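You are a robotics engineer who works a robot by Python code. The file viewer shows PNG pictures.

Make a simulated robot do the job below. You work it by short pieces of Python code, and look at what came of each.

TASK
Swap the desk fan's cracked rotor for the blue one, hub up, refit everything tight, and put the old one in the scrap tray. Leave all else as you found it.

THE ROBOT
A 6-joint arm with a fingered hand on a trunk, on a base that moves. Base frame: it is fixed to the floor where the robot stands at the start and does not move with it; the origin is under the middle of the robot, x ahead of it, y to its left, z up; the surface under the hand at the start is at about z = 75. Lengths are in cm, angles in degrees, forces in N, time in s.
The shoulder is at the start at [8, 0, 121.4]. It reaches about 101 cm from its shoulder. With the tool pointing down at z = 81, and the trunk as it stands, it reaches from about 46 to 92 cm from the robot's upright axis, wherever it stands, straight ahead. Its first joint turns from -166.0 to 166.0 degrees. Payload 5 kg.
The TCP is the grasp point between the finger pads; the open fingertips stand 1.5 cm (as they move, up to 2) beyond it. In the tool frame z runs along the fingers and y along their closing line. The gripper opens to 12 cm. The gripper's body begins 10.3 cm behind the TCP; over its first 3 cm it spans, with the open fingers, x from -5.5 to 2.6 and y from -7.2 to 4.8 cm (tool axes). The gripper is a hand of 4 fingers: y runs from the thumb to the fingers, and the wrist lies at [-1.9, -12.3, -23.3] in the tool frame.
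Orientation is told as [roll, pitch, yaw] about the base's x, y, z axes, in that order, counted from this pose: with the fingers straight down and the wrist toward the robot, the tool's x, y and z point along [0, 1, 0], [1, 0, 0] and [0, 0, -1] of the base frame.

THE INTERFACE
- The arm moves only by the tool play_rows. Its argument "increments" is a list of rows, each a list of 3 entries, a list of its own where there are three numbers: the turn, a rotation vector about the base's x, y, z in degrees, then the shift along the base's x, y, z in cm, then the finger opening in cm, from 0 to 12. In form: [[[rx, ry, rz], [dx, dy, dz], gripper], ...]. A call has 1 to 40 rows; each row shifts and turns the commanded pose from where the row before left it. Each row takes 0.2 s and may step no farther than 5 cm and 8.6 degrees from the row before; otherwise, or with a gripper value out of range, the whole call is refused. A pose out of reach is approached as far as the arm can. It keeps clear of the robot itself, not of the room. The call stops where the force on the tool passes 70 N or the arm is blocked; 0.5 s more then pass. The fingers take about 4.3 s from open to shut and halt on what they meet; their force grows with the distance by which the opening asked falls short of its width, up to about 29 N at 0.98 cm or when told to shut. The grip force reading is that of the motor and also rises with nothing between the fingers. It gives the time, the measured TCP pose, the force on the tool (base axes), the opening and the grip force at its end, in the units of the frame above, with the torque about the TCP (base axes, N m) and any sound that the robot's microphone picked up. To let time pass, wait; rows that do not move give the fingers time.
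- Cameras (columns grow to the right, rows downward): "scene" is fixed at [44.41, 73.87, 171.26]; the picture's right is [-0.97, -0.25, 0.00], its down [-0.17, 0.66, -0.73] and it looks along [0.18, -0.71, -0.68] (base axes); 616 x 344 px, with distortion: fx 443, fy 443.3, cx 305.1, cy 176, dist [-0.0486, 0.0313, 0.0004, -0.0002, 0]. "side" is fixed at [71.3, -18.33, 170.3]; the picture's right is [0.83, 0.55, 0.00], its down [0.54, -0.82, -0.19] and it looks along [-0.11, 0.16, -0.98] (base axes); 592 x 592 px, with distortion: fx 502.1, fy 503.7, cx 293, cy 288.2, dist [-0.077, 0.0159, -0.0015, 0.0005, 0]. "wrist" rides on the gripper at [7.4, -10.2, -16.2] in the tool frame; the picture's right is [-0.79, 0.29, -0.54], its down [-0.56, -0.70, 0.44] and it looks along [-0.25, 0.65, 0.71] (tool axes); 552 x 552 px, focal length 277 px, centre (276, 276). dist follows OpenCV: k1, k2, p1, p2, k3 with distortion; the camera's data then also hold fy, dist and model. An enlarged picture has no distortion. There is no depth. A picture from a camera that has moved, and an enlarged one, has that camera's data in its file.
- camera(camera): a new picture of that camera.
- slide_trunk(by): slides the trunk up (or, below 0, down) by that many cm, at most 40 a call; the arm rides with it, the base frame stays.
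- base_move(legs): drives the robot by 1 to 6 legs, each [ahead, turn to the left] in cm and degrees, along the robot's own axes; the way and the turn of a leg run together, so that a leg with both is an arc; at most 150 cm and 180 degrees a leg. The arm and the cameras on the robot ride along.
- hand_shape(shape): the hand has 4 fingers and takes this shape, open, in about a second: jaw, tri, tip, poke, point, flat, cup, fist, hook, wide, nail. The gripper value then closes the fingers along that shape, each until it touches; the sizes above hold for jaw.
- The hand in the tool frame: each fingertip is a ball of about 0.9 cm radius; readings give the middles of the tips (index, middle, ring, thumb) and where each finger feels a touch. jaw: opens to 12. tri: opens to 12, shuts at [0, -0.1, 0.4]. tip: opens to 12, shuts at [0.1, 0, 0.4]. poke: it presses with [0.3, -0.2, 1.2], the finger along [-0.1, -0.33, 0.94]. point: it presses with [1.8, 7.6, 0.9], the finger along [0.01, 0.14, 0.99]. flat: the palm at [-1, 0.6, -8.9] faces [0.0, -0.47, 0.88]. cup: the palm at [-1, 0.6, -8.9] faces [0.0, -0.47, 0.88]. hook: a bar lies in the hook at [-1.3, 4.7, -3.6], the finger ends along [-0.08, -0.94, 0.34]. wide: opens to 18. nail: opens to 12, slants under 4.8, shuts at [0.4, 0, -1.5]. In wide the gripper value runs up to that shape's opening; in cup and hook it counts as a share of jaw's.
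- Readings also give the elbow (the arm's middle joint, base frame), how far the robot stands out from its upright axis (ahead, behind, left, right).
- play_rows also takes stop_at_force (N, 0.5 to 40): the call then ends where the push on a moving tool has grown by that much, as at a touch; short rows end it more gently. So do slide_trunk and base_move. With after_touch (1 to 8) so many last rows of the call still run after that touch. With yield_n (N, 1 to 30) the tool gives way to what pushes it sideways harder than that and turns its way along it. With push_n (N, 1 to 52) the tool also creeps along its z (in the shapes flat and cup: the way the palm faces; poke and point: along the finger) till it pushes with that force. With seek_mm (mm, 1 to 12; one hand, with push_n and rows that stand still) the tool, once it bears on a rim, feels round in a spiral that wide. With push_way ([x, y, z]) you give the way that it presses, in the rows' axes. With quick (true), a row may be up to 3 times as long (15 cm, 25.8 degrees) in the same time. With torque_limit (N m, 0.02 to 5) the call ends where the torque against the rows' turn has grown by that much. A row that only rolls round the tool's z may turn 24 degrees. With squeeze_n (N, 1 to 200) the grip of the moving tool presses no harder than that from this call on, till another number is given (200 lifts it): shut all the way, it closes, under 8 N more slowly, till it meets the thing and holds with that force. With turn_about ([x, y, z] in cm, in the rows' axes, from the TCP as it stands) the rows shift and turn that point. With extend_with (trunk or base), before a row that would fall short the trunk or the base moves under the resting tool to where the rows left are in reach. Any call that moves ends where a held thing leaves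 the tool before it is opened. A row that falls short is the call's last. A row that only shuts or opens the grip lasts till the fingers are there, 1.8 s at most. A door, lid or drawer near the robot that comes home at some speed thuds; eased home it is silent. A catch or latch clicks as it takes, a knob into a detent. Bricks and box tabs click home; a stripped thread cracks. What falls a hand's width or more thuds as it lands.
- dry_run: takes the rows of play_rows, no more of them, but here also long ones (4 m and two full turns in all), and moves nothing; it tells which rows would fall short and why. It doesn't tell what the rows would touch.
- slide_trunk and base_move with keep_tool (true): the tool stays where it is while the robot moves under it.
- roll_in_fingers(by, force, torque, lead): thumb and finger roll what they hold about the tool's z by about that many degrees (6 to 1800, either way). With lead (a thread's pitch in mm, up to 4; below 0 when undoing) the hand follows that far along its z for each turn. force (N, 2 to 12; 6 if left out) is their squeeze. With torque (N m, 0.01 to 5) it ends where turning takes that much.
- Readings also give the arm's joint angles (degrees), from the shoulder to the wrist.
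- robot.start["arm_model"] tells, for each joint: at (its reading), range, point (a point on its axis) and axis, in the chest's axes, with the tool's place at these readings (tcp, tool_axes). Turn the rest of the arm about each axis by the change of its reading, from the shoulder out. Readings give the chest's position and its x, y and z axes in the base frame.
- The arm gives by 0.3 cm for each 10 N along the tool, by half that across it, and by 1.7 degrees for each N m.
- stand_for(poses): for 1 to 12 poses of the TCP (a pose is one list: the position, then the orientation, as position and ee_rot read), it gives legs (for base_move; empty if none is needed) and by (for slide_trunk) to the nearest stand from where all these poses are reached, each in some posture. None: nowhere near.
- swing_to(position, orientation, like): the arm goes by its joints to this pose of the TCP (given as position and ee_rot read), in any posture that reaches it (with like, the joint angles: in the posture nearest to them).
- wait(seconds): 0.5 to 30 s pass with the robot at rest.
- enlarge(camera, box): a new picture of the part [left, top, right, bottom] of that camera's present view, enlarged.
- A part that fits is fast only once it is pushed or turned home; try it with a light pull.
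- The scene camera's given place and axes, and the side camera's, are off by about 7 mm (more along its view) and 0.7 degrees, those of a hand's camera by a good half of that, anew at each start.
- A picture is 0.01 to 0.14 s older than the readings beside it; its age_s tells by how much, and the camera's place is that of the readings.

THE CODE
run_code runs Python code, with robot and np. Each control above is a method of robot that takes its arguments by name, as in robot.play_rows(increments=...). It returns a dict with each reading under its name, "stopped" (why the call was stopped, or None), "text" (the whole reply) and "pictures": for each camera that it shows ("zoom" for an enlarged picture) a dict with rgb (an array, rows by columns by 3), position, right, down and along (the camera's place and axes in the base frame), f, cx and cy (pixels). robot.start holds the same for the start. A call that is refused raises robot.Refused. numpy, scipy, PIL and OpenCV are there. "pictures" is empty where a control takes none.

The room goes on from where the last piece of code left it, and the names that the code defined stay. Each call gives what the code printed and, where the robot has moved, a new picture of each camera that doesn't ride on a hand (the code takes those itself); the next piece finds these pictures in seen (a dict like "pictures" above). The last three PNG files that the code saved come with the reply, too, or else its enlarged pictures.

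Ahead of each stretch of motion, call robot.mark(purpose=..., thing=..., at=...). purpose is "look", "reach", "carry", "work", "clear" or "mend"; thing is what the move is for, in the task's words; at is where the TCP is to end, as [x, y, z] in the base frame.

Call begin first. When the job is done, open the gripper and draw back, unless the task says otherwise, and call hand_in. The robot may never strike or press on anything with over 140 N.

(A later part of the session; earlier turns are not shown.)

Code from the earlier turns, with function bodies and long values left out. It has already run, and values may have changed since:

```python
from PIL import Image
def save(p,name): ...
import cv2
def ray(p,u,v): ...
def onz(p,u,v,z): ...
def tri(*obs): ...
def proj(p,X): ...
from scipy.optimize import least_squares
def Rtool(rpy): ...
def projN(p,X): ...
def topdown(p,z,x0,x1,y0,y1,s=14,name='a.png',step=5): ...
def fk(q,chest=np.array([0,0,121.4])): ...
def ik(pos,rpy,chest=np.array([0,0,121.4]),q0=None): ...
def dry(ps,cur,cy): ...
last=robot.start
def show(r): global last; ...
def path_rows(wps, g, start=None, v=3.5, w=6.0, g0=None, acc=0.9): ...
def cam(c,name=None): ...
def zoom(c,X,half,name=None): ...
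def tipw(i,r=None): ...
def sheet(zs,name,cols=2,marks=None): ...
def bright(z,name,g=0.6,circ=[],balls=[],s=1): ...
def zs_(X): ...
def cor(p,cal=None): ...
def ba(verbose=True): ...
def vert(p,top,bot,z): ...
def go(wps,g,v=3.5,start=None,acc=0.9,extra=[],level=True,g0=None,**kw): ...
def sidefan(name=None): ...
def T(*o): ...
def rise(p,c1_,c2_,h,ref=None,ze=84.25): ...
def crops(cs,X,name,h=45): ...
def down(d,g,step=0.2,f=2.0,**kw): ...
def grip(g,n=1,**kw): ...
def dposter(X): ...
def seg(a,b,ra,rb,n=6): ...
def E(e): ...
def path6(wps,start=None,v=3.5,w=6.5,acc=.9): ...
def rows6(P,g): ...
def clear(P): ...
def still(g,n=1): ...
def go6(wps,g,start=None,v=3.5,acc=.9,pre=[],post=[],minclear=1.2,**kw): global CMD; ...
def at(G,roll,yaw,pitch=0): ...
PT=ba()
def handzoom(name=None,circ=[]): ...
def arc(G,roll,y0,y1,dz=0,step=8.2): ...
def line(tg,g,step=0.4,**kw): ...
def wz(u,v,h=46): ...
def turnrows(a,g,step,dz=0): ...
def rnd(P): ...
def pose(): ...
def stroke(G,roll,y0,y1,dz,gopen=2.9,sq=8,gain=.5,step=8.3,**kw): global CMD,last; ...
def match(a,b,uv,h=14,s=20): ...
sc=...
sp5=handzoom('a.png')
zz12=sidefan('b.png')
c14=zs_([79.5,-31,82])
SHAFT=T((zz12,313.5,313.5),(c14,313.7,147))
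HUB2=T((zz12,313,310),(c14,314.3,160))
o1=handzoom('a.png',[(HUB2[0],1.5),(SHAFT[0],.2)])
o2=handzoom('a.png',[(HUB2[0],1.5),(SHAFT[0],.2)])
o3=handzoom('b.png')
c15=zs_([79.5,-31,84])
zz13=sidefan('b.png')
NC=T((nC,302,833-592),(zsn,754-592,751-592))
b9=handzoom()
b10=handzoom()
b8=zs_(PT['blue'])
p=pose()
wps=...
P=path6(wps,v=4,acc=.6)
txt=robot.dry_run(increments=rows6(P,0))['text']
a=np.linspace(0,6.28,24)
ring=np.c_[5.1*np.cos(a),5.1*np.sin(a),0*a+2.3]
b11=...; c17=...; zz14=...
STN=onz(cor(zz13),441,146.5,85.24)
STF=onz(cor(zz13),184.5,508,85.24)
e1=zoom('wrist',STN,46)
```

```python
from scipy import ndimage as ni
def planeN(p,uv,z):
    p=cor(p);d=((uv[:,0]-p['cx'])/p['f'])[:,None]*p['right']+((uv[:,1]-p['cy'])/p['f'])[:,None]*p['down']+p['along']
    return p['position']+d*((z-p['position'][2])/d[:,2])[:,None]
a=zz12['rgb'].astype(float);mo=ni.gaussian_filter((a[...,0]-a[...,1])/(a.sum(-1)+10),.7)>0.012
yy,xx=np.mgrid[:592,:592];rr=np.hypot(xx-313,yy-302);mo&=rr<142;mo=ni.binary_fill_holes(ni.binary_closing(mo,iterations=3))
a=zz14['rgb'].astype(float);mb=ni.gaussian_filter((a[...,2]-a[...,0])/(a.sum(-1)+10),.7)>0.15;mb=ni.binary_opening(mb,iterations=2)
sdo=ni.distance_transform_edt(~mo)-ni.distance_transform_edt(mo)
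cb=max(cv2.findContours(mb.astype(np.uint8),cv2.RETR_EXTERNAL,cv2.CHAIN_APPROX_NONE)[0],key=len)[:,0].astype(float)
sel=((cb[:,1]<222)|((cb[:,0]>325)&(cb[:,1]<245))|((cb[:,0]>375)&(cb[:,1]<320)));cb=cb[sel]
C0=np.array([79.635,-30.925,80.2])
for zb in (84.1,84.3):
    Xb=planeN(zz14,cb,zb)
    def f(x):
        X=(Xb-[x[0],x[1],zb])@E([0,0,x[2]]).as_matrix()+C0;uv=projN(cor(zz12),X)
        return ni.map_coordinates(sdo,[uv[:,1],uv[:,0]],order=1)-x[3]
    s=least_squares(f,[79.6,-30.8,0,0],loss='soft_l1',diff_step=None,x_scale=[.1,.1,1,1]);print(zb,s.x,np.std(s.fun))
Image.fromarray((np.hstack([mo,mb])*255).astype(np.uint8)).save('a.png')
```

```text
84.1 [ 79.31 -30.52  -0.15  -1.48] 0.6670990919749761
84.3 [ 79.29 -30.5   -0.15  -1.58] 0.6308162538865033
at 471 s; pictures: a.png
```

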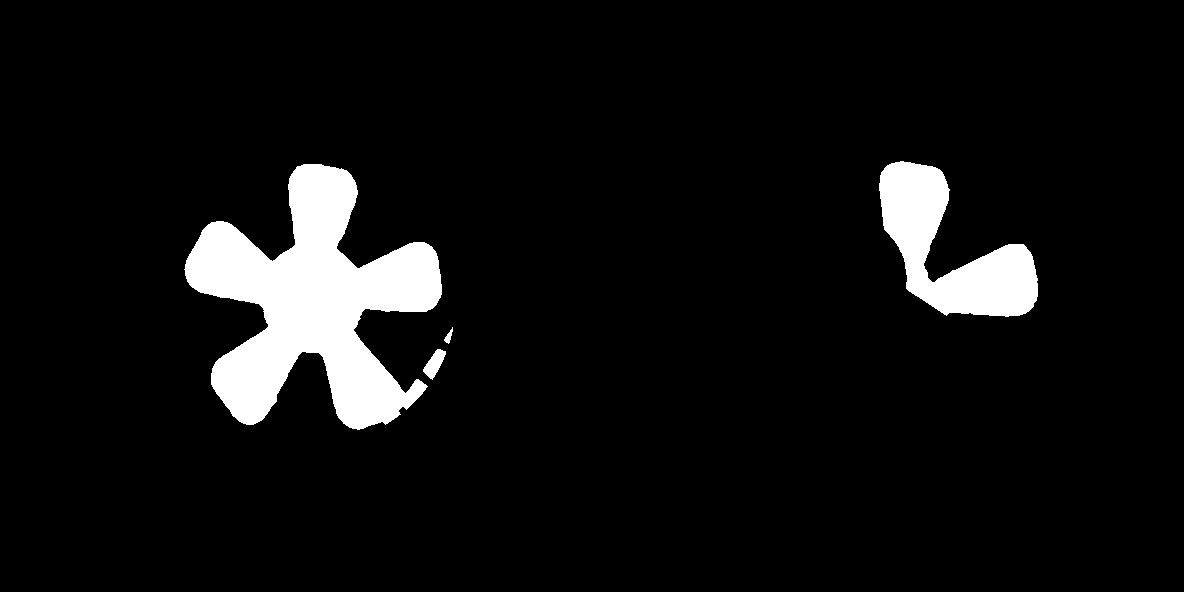

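```python
def rotorfit(z,zb):
    a=z['rgb'].astype(float);mb=ni.gaussian_filter((a[...,2]-a[...,0])/(a.sum(-1)+10),.7)>0.15;mb=ni.binary_opening(mb,iterations=2)
    cb=np.vstack([c[:,0] for c in cv2.findContours(mb.astype(np.uint8),cv2.RETR_EXTERNAL,cv2.CHAIN_APPROX_NONE)[0] if len(c)>100]).astype(float)
    sel=((cb[:,1]<215)|((cb[:,0]>325)&(cb[:,1]<245))|((cb[:,0]>385)&(cb[:,1]<330)));Xb=planeN(z,cb[sel],zb)
    def f(x):
        X=(Xb-[x[0],x[1],zb])@E([0,0,x[2]]).as_matrix()+C0;uv=projN(cor(zz12),X)
        return ni.map_coordinates(sdo,[uv[:,1],uv[:,0]],order=1)-x[3]
    s=least_squares(f,[79.6,-30.8,0,0],loss='soft_l1',x_scale=[.1,.1,1,1]);print(zb,s.x,np.std(s.fun));return s.x
r=show(robot.play_rows(increments=[[[0,0,0],[.1,-.135,-.2],0]]*3,stop_at_force=2.5))
zz15=sidefan();rotorfit(zz15,83.8)
b12=handzoom('a.png');c18=zs_([79.5,-31,84]);bright(cor(c18),'b.png',s=2,g=.6,circ=[([79.635,-30.925,last['position'][2]-.1],1.5)])
```

```text
t: 472.3 | position: [79.73, -31.3, 85.45] | ee_rot: [0.0, 0.0, -9.6] | ft_force: [-0.4, 0.4, 0.3] | wrist_torque: [0.03, 0.01, 0.0] | width: 1.99 | grasp_force: 10.0 | shape: tip | fingertips: [[0.12, 1.98, 0.52], [-1.06, -0.23, -6.98], [-3.27, -0.47, -7.78], [0.18, -2.31, 0.42]] | touch: [[0.17, 1.28, 0.6], -, -, [-0.01, -1.58, 0.44]] | joints allow a turn about the tool's z of: [130.0, -80.0] | chest position: [9.91, -0.05, 121.41]
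83.8 [ 79.58 -31.01   0.61  -2.06] 0.9767927078231876
at 472 s; pictures: scene, side, a.png, b.png
```

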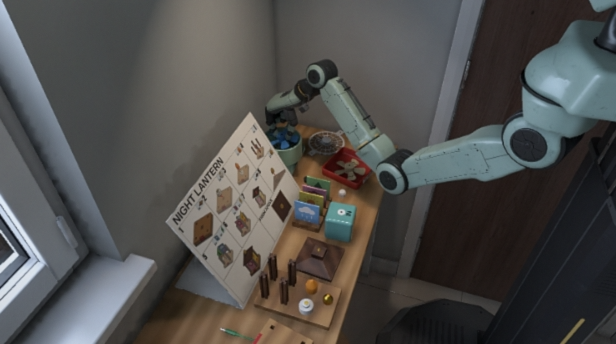

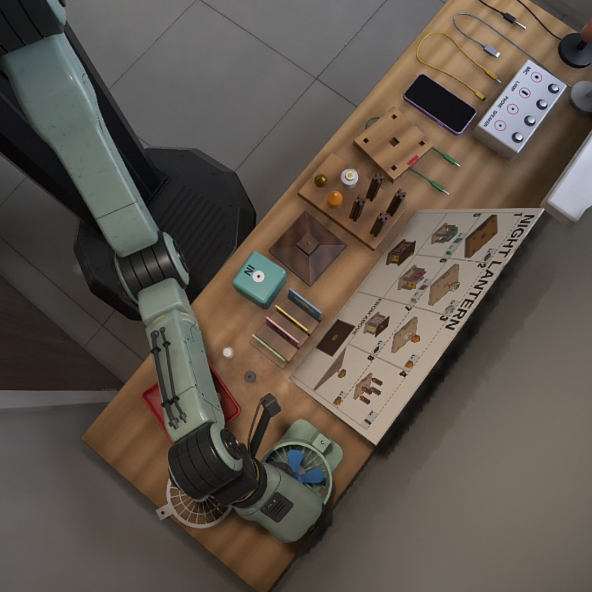

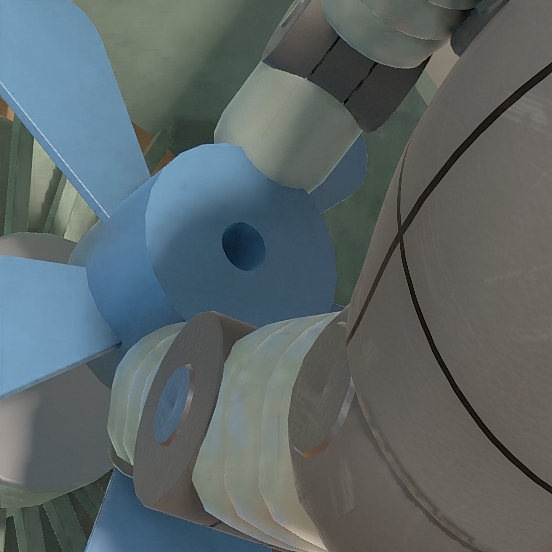

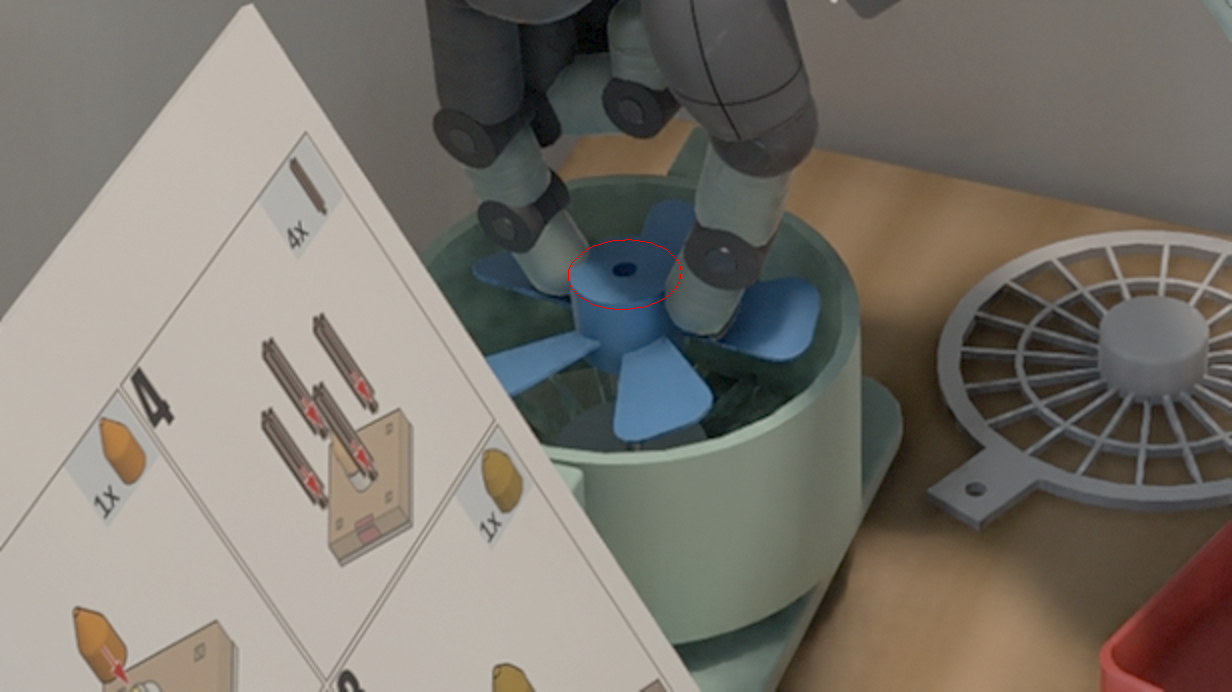

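```python
r=show(robot.play_rows(increments=[[[0,0,0],[.04,.05,-.15],0]]+[[[0,0,0],[0,0,-.15],0]]*5+[[[0,0,0],[0,0,-.3],0]]*10,stop_at_force=3.5))
zz15=sidefan();rotorfit(zz15,last['position'][2]-1.7)
b12=handzoom('a.png');c18=zs_([79.5,-31,82]);bright(cor(c18),'b.png',s=2,g=.6,circ=[(HUB2[0],1.5)])
```

```text
t: 474.8 | position: [80.0, -31.3, 84.35] | ee_rot: [0.0, -0.1, -9.6] | ft_force: [-0.2, 0.6, -0.6] | wrist_torque: [0.03, -0.03, 0.03] | width: 2.09 | grasp_force: 9.8 | shape: tip | fingertips: [[0.12, 1.98, 0.52], [-1.06, -0.23, -6.98], [-3.27, -0.47, -7.78], [-0.03, -2.3, 0.25]] | touch: [[0.23, 1.41, 0.61], -, -, [0.0, -1.5, 0.4]] | joints allow a turn about the tool's z of: [130.0, -80.0] | chest position: [9.89, -0.02, 121.41] | stopped in row 10: the force on the tool changed by as much as was asked; the commanded pose now lies on the row's line, as far along as the tool got
82.64999999999999 [ 79.71 -30.92   0.9   -2.2 ] 1.312437909209918
at 475 s; pictures: scene, side, a.png, b.png
```

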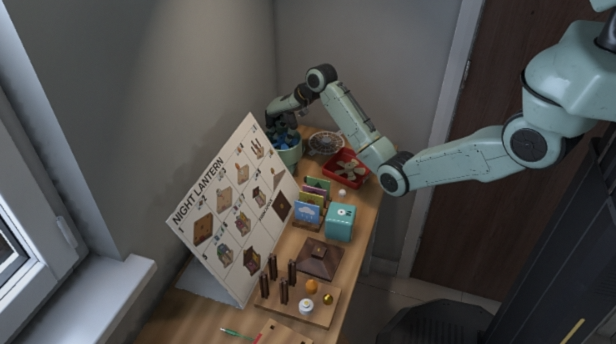

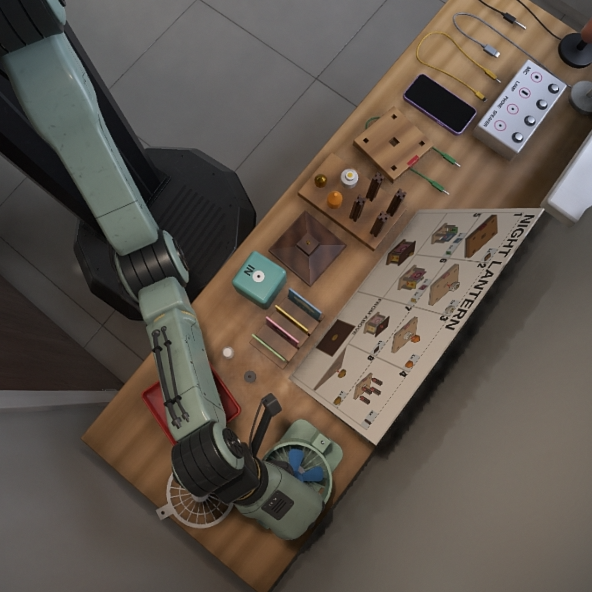

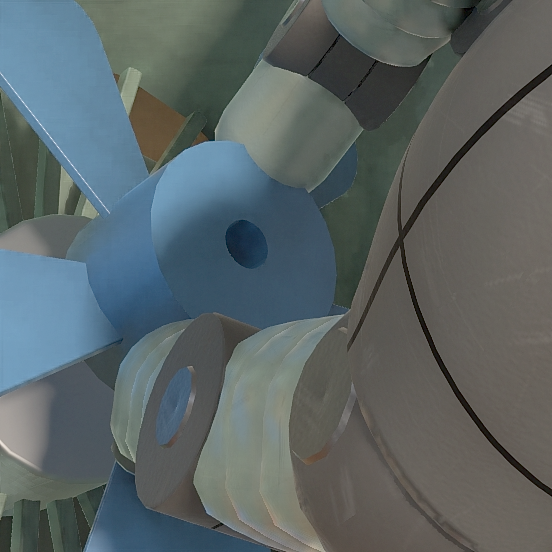

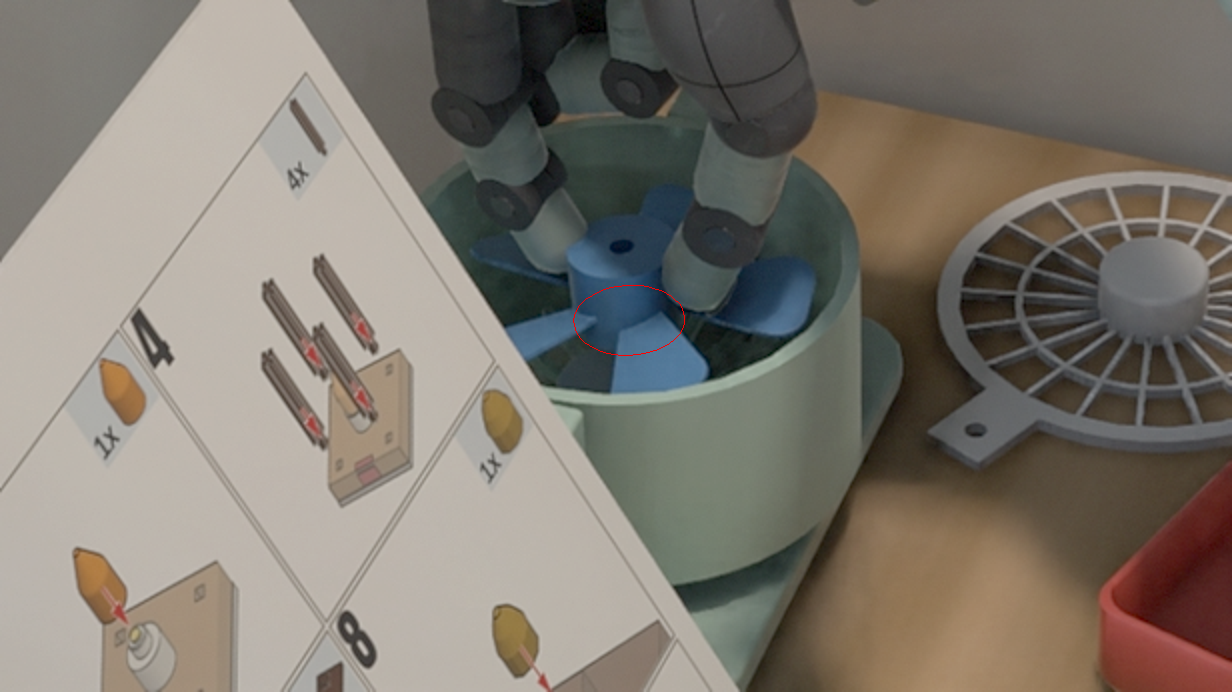

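```python
print(T((b12,247,244),(c18,310.5,123)))
for z in (84.1,84.3,84.5): print(onz(cor(b12),247,244,z),onz(cor(c18),310.5,123,z))
def intool(z,u,v,zt):
    Rm=Rtool(z['rpy']);o,d=ray(cor(z),u,v);o=Rm.T@(o-z['tcp']);d=Rm.T@d;return o+d*(zt-o[2])/d[2]
for zt in (0,.15,.3): print(intool(b12,247,244,zt),intool(b11,243.5,246,zt),intool(o3,254,239,zt))
save(zz15,'a.png');print(match(zz13,zz15,(440,146),h=22))
```

```text
(array([ 79.8 , -30.93,  84.31]), [0.06, 0.06])
[ 79.97 -31.06  84.1 ] [ 79.82 -31.14  84.1 ]
[ 79.86 -30.96  84.3 ] [ 79.74 -30.9   84.3 ]
[ 79.76 -30.86  84.5 ] [ 79.66 -30.66  84.5 ]
[ 0.33 -0.22  0.  ] [ 0.41 -0.21  0.  ] [0.16 0.05 0.  ]
[ 0.27 -0.13  0.15] [ 0.35 -0.12  0.15] [0.09 0.14 0.15]
[ 0.21 -0.04  0.3 ] [ 0.28 -0.03  0.3 ] [0.03 0.24 0.3 ]
(array([440.06, 146.06]), np.float32(0.9953489))
at 475 s; pictures: a.png
```

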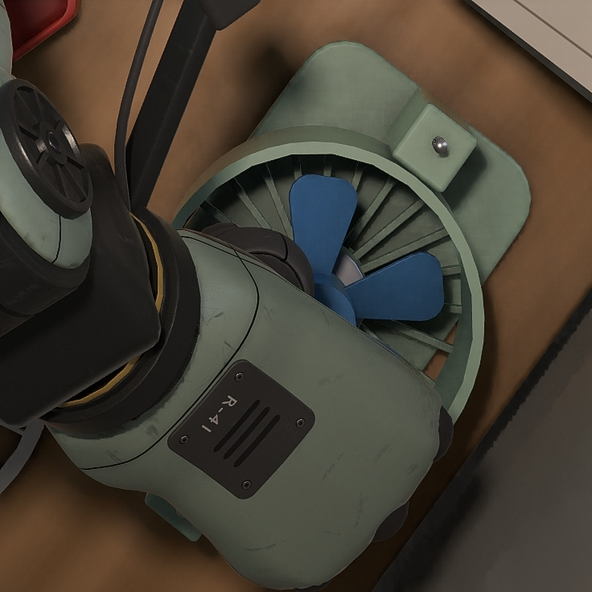

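```python
r=show(robot.play_rows(increments=[[[0,0,0],[-.08,.04,0],0]]*2+[[[0,0,0],[0,0,-.15],0]]*3+[[[0,0,0],[0,0,-.3],0]]*8,stop_at_force=4.5,squeeze_n=6))
zz15=sidefan();rotorfit(zz15,last['position'][2]-1.7)
b12=handzoom('a.png');c18=zs_([79.5,-31,82]);bright(cor(c18),'b.png',s=2,g=.6,circ=[(HUB2[0],1.5)])
```

```text
t: 477.8 | position: [79.86, -31.11, 82.14] | ee_rot: [0.1, -0.3, -9.5] | ft_force: [1.3, 0.0, -0.4] | wrist_torque: [0.03, -0.05, -0.02] | width: 2.3 | grasp_force: 5.8 | shape: tip | fingertips: [[0.12, 1.98, 0.52], [-1.06, -0.23, -6.98], [-3.27, -0.47, -7.78], [-0.03, -2.3, 0.25]] | touch: [[0.32, 1.65, 0.9], -, -, [-0.13, -1.61, 0.41]] | joints allow a turn about the tool's z of: [130.0, -70.0] | chest position: [9.9, -0.02, 121.41] | stopped in row 13: the force on the tool changed by as much as was asked; the commanded pose now lies on the row's line, as far along as the tool got
80.44 [ 79.59 -30.85   0.04  -1.56] 1.6653679133201265
at 478 s; pictures: scene, side, a.png, b.png
```

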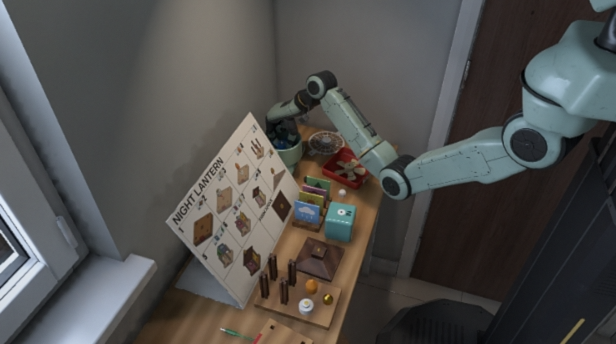

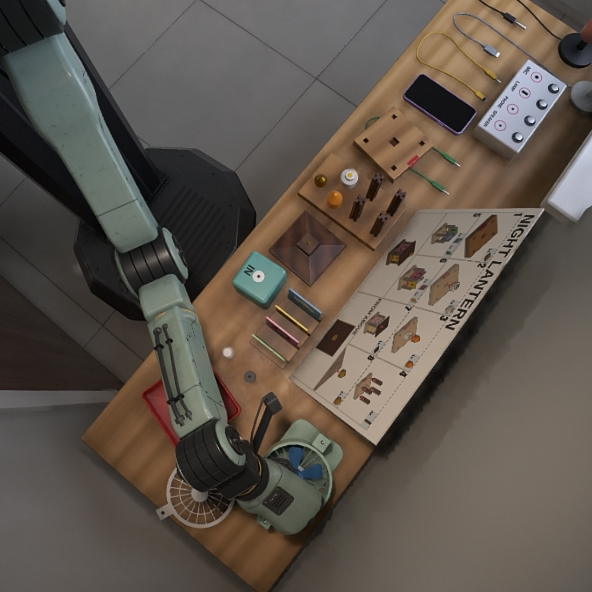

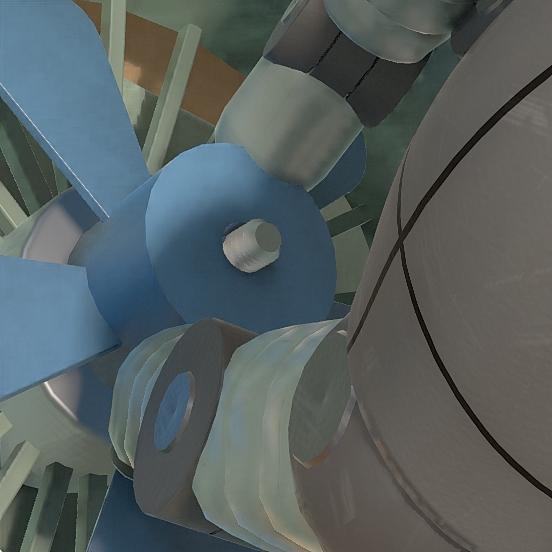

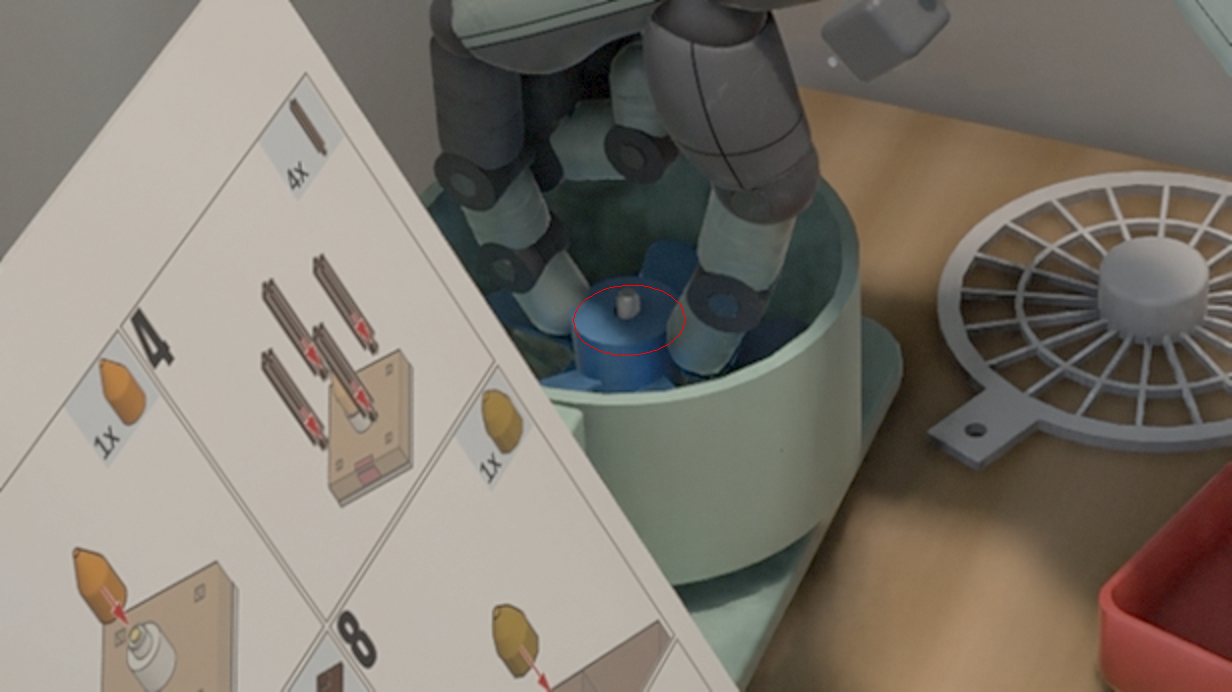

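```python
robot.mark(purpose='work',thing="blue rotor",at=[79.85,-31.1,81.8])
r=show(robot.play_rows(increments=[[[0,0,0],[0,0,-.13],0]]*3+still(0,2),squeeze_n=8))
b12=handzoom('a.png');c18=zs_([79.5,-31,82]);crops([c14,c18],[79.55,-31,82],'b.png')
```

```text
t: 478.8 | position: [79.73, -31.14, 82.05] | ee_rot: [0.1, -0.4, -9.4] | ft_force: [0.1, 1.9, 3.1] | mean force: [0.4, 1.4, 3.87] | wrist_torque: [0.01, -0.18, 0.0] | width: 2.11 | grasp_force: 7.7 | shape: tip | fingertips: [[0.21, 1.92, 0.52], [-1.06, -0.23, -6.98], [-3.27, -0.47, -7.78], [0.11, -2.24, 0.34]] | touch: [[0.29, 1.6, 1.02], -, -, [0.01, -1.63, 0.42]] | joints allow a turn about the tool's z of: [130.0, -70.0] | chest position: [9.87, -0.0, 121.41]
at 479 s; pictures: scene, side, a.png, b.png
```

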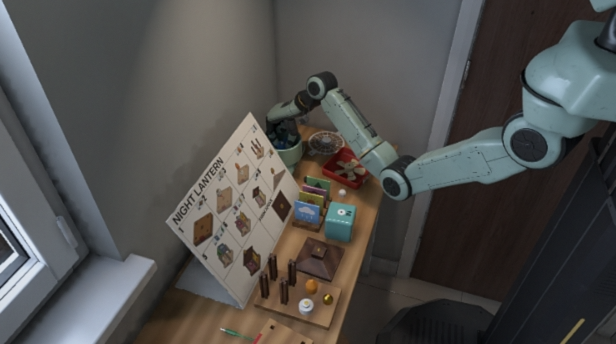

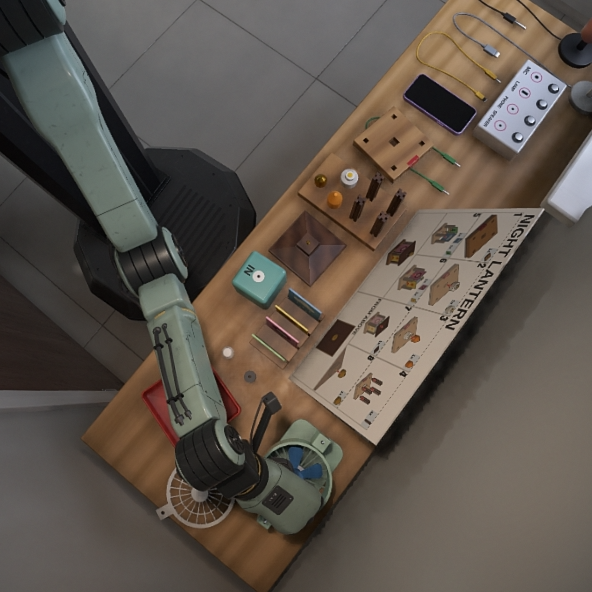

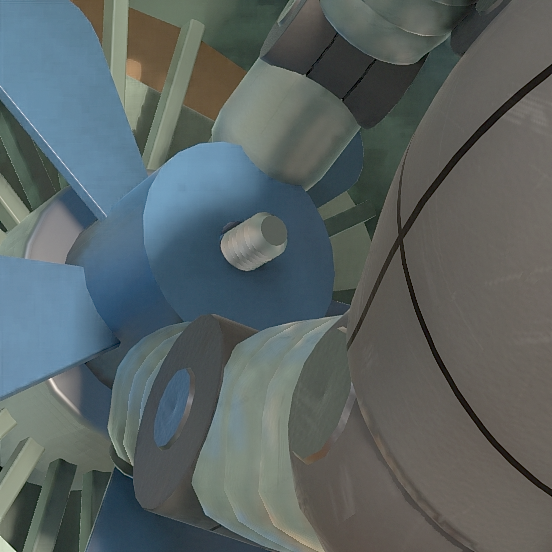

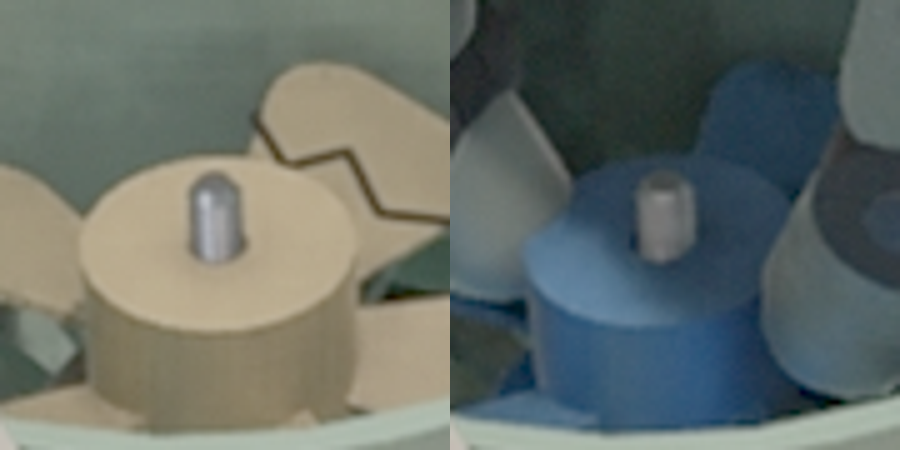

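```python
robot.mark(purpose='clear',thing="blue rotor",at=[79.7,-31.1,86])
show(robot.play_rows(increments=[[[0,0,0],[0,0,.15],3.5]]+still(3.5)))
gC=np.array([57.38,-19.72,76.25]);tg=at(gC,0,-15)
robot.mark(purpose='reach',thing="rotor's spinner nut",at=tg[:3].tolist())
p=pose()
go6([[p[0],p[1],85.5,0,0,-10],[77.8,-30,87.6,0,0,-10],[68,-25,87,0,0,-13],[58.3,-20.2,81.5,0,0,-15],tg+[0,0,2.2,0,0,0]],3.5)
sp7=handzoom('a.png',[(NC[0],.8),(NC[0]-[0,0,.53],1.17)]);zz16=sidefan('b.png');c19=zs_([79.5,-31,82]);crops([c14,c19],[79.55,-31,82],'c.png')
```

```text
t: 479.7 | position: [79.65, -31.26, 82.0] | ee_rot: [0.0, -0.2, -9.5] | ft_force: [1.2, 1.0, 1.9] | wrist_torque: [0.02, -0.01, -0.01] | width: 2.41 | grasp_force: 0.0 | shape: tip | fingertips: [[0.11, 2.22, 0.62], [-1.06, -0.23, -6.98], [-3.27, -0.47, -7.78], [0.07, -2.58, 0.37]] | touch: [[0.4, 2.17, 1.34], -, -, -] | joints allow a turn about the tool's z of: [130.0, -70.0] | chest position: [9.9, -0.02, 121.41]
t: 482.8 | position: [57.25, -19.72, 78.82] | ee_rot: [0.0, -0.1, -15.2] | ft_force: [-0.3, 0.1, 0.4] | wrist_torque: [-0.01, 0.01, -0.03] | width: 3.64 | grasp_force: 0.0 | shape: tip | fingertips: [[0.14, 2.73, 0.51], [-1.05, -0.38, -5.62], [-3.27, -0.79, -6.57], [0.03, -2.73, 0.36]] | joints allow a turn about the tool's z of: [70.0, -50.0] | chest position: [9.9, -0.03, 121.41]
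at 483 s; pictures: scene, side, a.png, b.png, c.png
```

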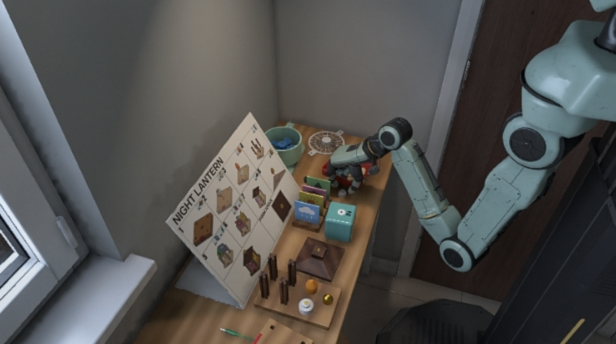

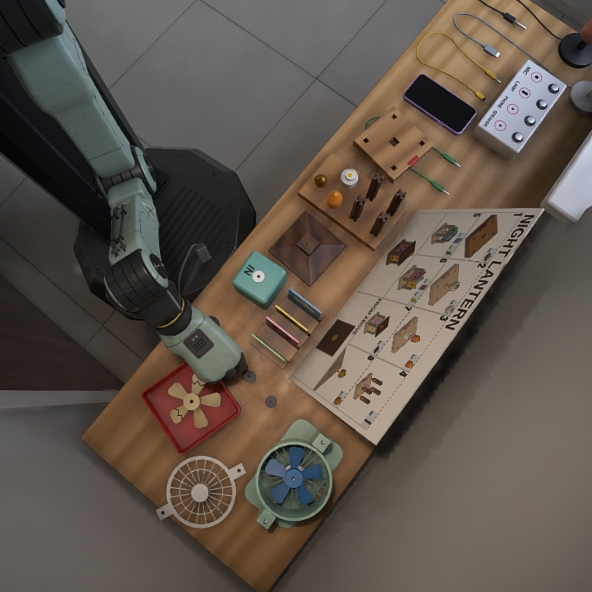

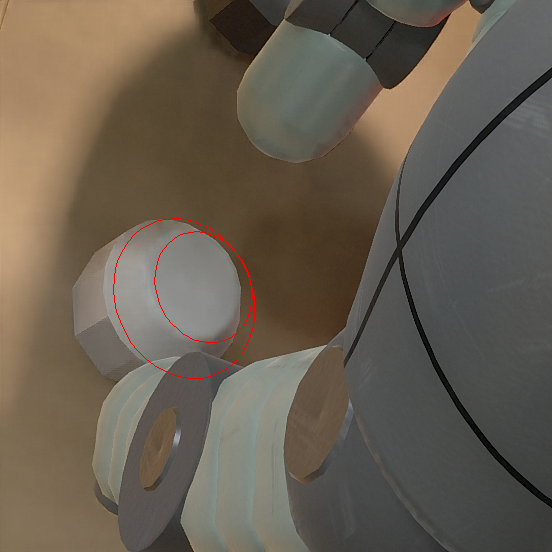

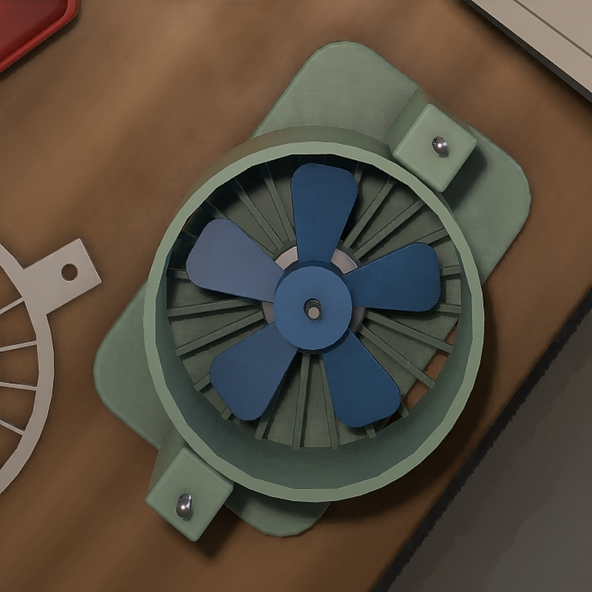

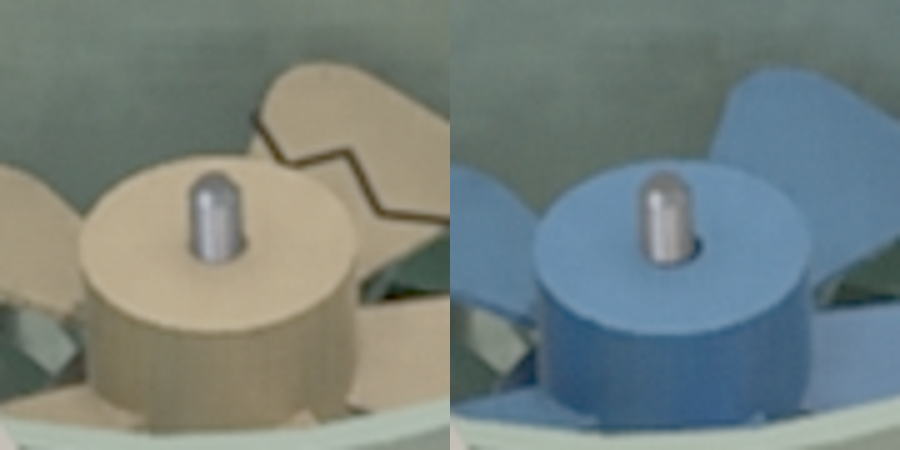

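```python
line([57.42,-19.7,76.7,0,0,-15],3.3,step=.45,stop_at_force=2)
sp8=handzoom()
grip(0,squeeze_n=8)
sp9=handzoom();sheet([sp8,sp9,sp5],'a.png',cols=3)
```

```text
t: 484.3 | position: [57.4, -19.73, 76.68] | ee_rot: [0.0, -0.1, -14.7] | ft_force: [-0.7, 0.2, 0.2] | wrist_torque: [0.02, -0.01, 0.0] | width: 3.28 | grasp_force: 0.0 | shape: tip | fingertips: [[0.07, 2.6, 0.52], [-1.25, -0.61, -5.62], [-3.27, -0.79, -6.57], [-0.05, -2.58, 0.24]] | joints allow a turn about the tool's z of: [70.0, -50.0] | chest position: [9.89, -0.03, 121.41]
t: 485.8 | position: [57.49, -19.75, 76.64] | ee_rot: [0.0, -0.1, -14.7] | ft_force: [0.0, -0.8, 1.3] | mean force: [-0.29, 0.04, 0.38] | wrist_torque: [0.02, 0.02, 0.03] | width: 1.83 | grasp_force: 8.2 | shape: tip | fingertips: [[0.18, 1.58, 0.6], [-1.16, -0.31, -6.14], [-3.27, -0.81, -7.2], [0.01, -2.03, 0.29]] | touch: [[0.08, 0.87, 0.35], -, -, [0.01, -1.42, 0.67]] | joints allow a turn about the tool's z of: [70.0, -50.0] | chest position: [9.89, -0.02, 121.42]
at 486 s; pictures: scene, side, a.png
```

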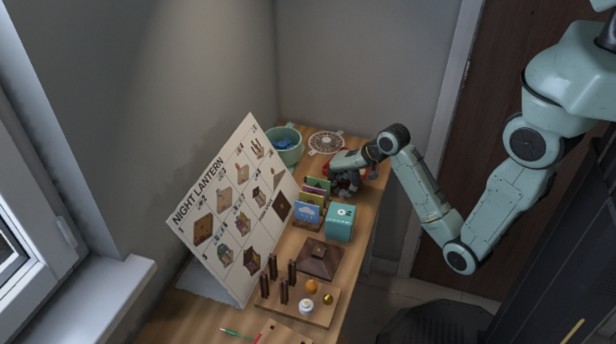

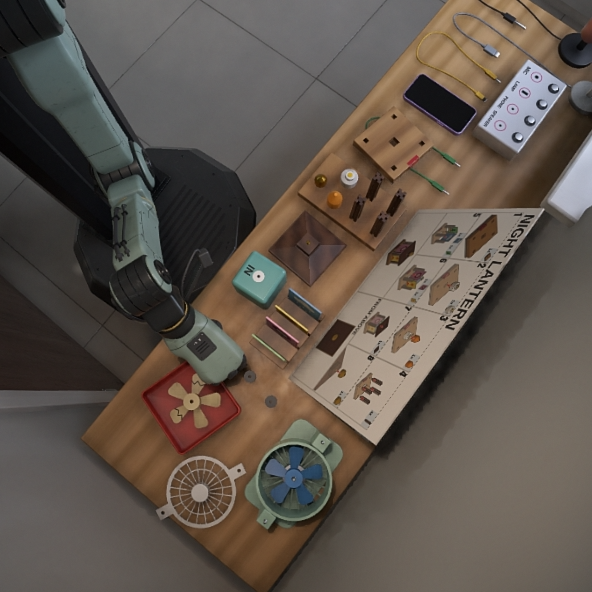

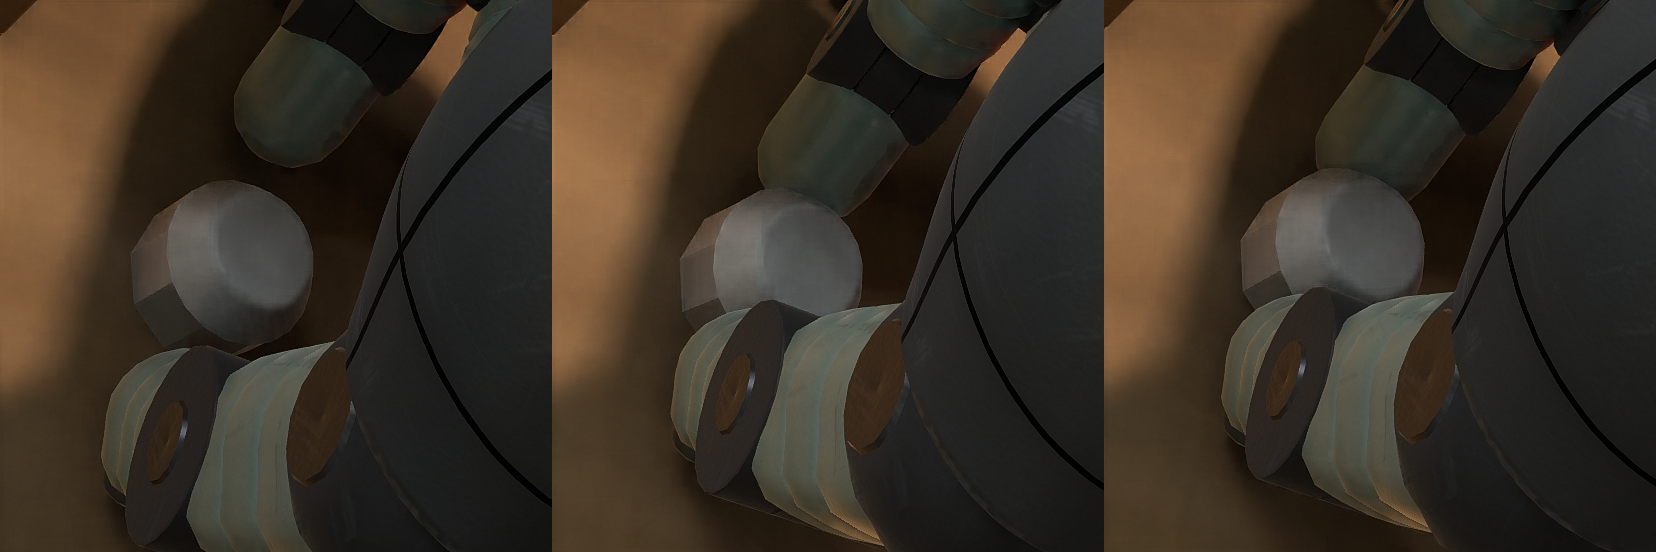

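```python
robot.mark(purpose='carry',thing="rotor's spinner nut",at=[79.8,-30.82,83.6])
p=pose()
go6([[p[0]+.1,p[1],79.5,0,0,-14],[63,-22.5,85,0,0,0],[72,-27,88,0,0,24],[78.8,-30.4,87.6,0,0,43],[79.8,-30.82,84.9,0,0,48]],0,v=3.2,acc=.6)
AX=np.array([79.635,-30.925])
def spinlook():
    global sa,sb,sc
    zt=last['position'][2]
    circ=[([*AX,zt+.25],.8),([*AX,zt-.28],1.17),([*AX,zt-1.36],1.17)]
    sa=handzoom('a.png',circ+[([*AX,82.68],.2),([*AX,81.75],1.5)]);sb=zs_([79.5,-31,83]);bright(cor(sb),'b.png',s=2,circ=circ)
    sc=zoom('side',[*AX,zt],30);bright(cor(sc),'c.png',circ=circ)
spinlook()
```

```text
t: 489.4 | position: [79.85, -30.73, 84.88] | ee_rot: [0.3, 0.1, 47.5] | ft_force: [-0.2, 0.3, -0.5] | wrist_torque: [0.02, 0.01, -0.02] | width: 1.84 | grasp_force: 7.7 | shape: tip | fingertips: [[0.18, 1.58, 0.6], [-1.03, -0.32, -7.0], [-3.31, -0.48, -7.77], [0.1, -1.97, 0.28]] | touch: [[0.24, 0.84, 0.46], -, -, [0.13, -1.35, 0.63]] | joints allow a turn about the tool's z of: [190.0, -20.0] | chest position: [9.91, -0.04, 121.41]
at 489 s; pictures: scene, side, a.png, b.png, c.png
```

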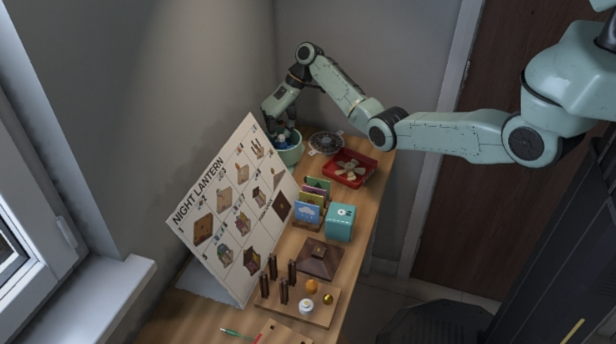

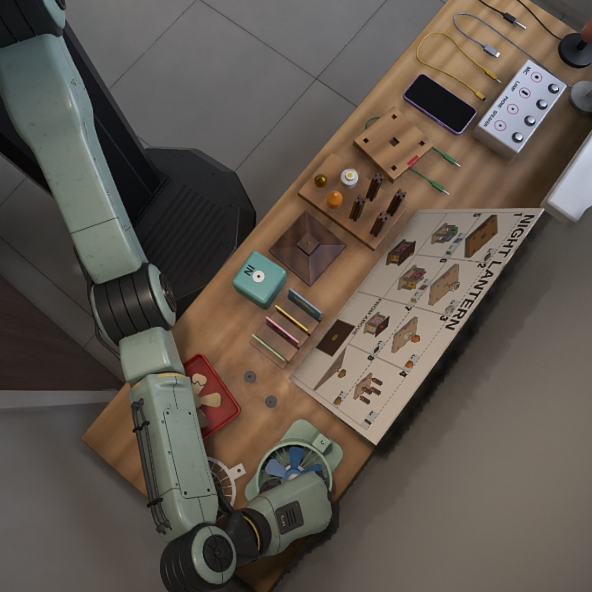

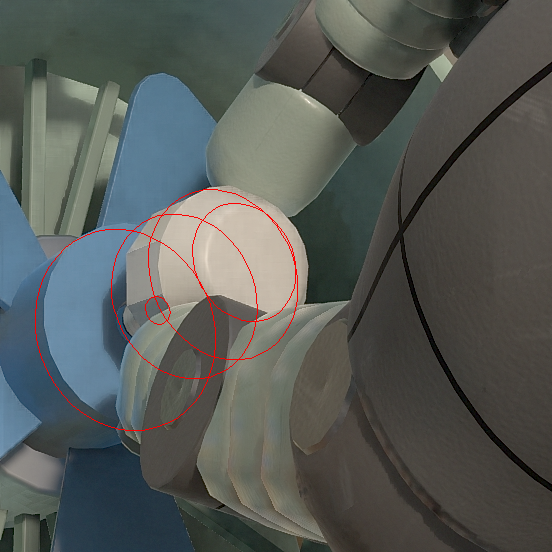

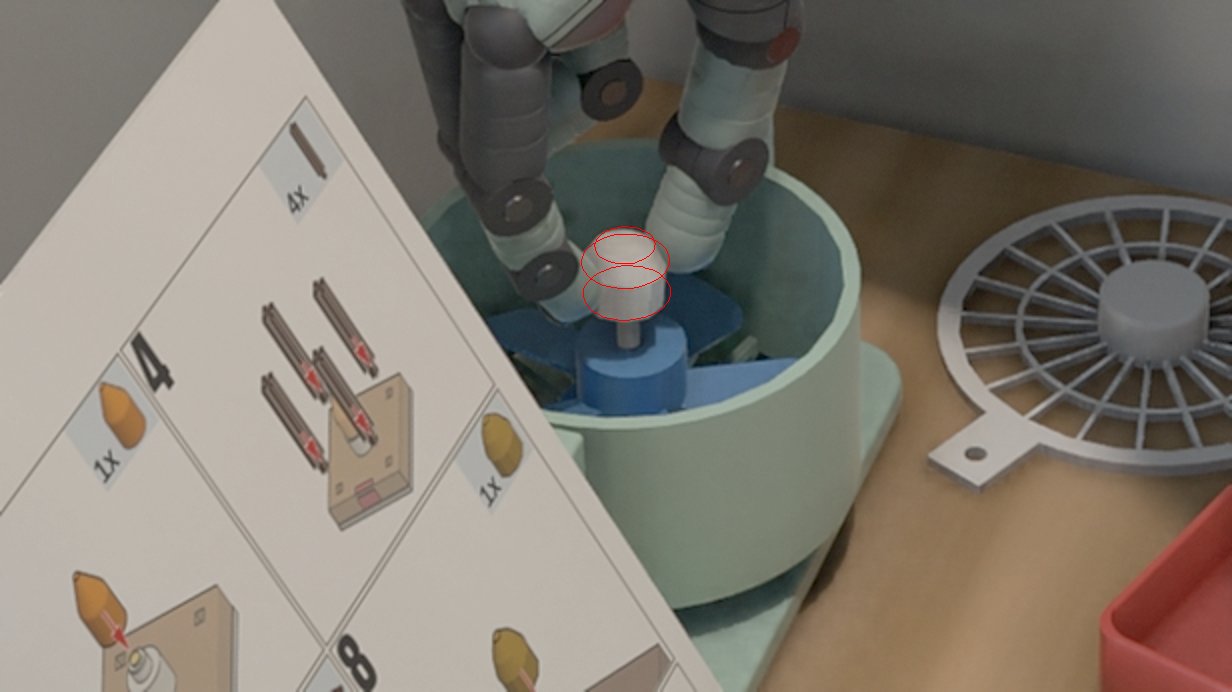

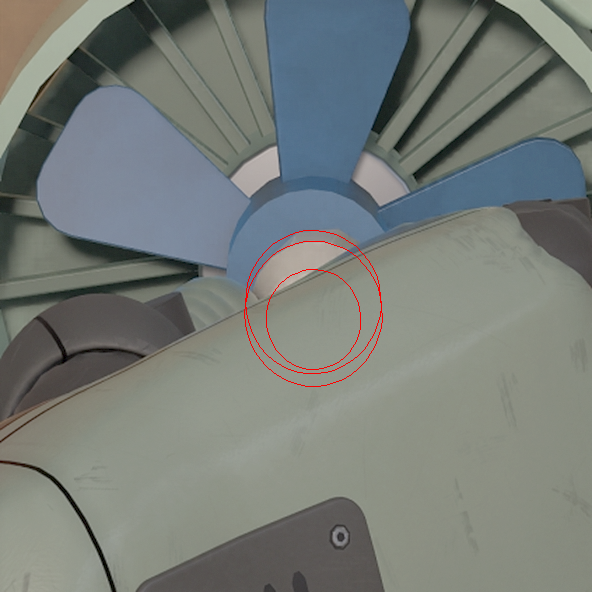

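```python
r=show(robot.play_rows(increments=[[[0,0,0],[-.06,-.04,-.15],0]]*2+[[[0,0,0],[0,0,-.15],0]]*9,stop_at_force=3))
spinlook()
```

```text
t: 491.6 | position: [79.75, -30.88, 84.0] | ee_rot: [0.3, 0.3, 47.9] | ft_force: [-0.8, -0.3, 0.0] | wrist_torque: [0.0, -0.01, 0.01] | width: 1.84 | grasp_force: 8.3 | shape: tip | fingertips: [[0.2, 1.65, 0.54], [-1.03, -0.32, -7.0], [-3.31, -0.48, -7.77], [0.1, -1.97, 0.28]] | touch: [[0.21, 0.88, 0.5], -, -, [0.02, -1.16, 0.58]] | joints allow a turn about the tool's z of: [180.0, -20.0] | chest position: [9.9, -0.03, 121.41] | stopped in row 9: the force on the tool changed by as much as was asked; the commanded pose now lies on the row's line, as far along as the tool got
at 492 s; pictures: scene, side, a.png, b.png, c.png
```

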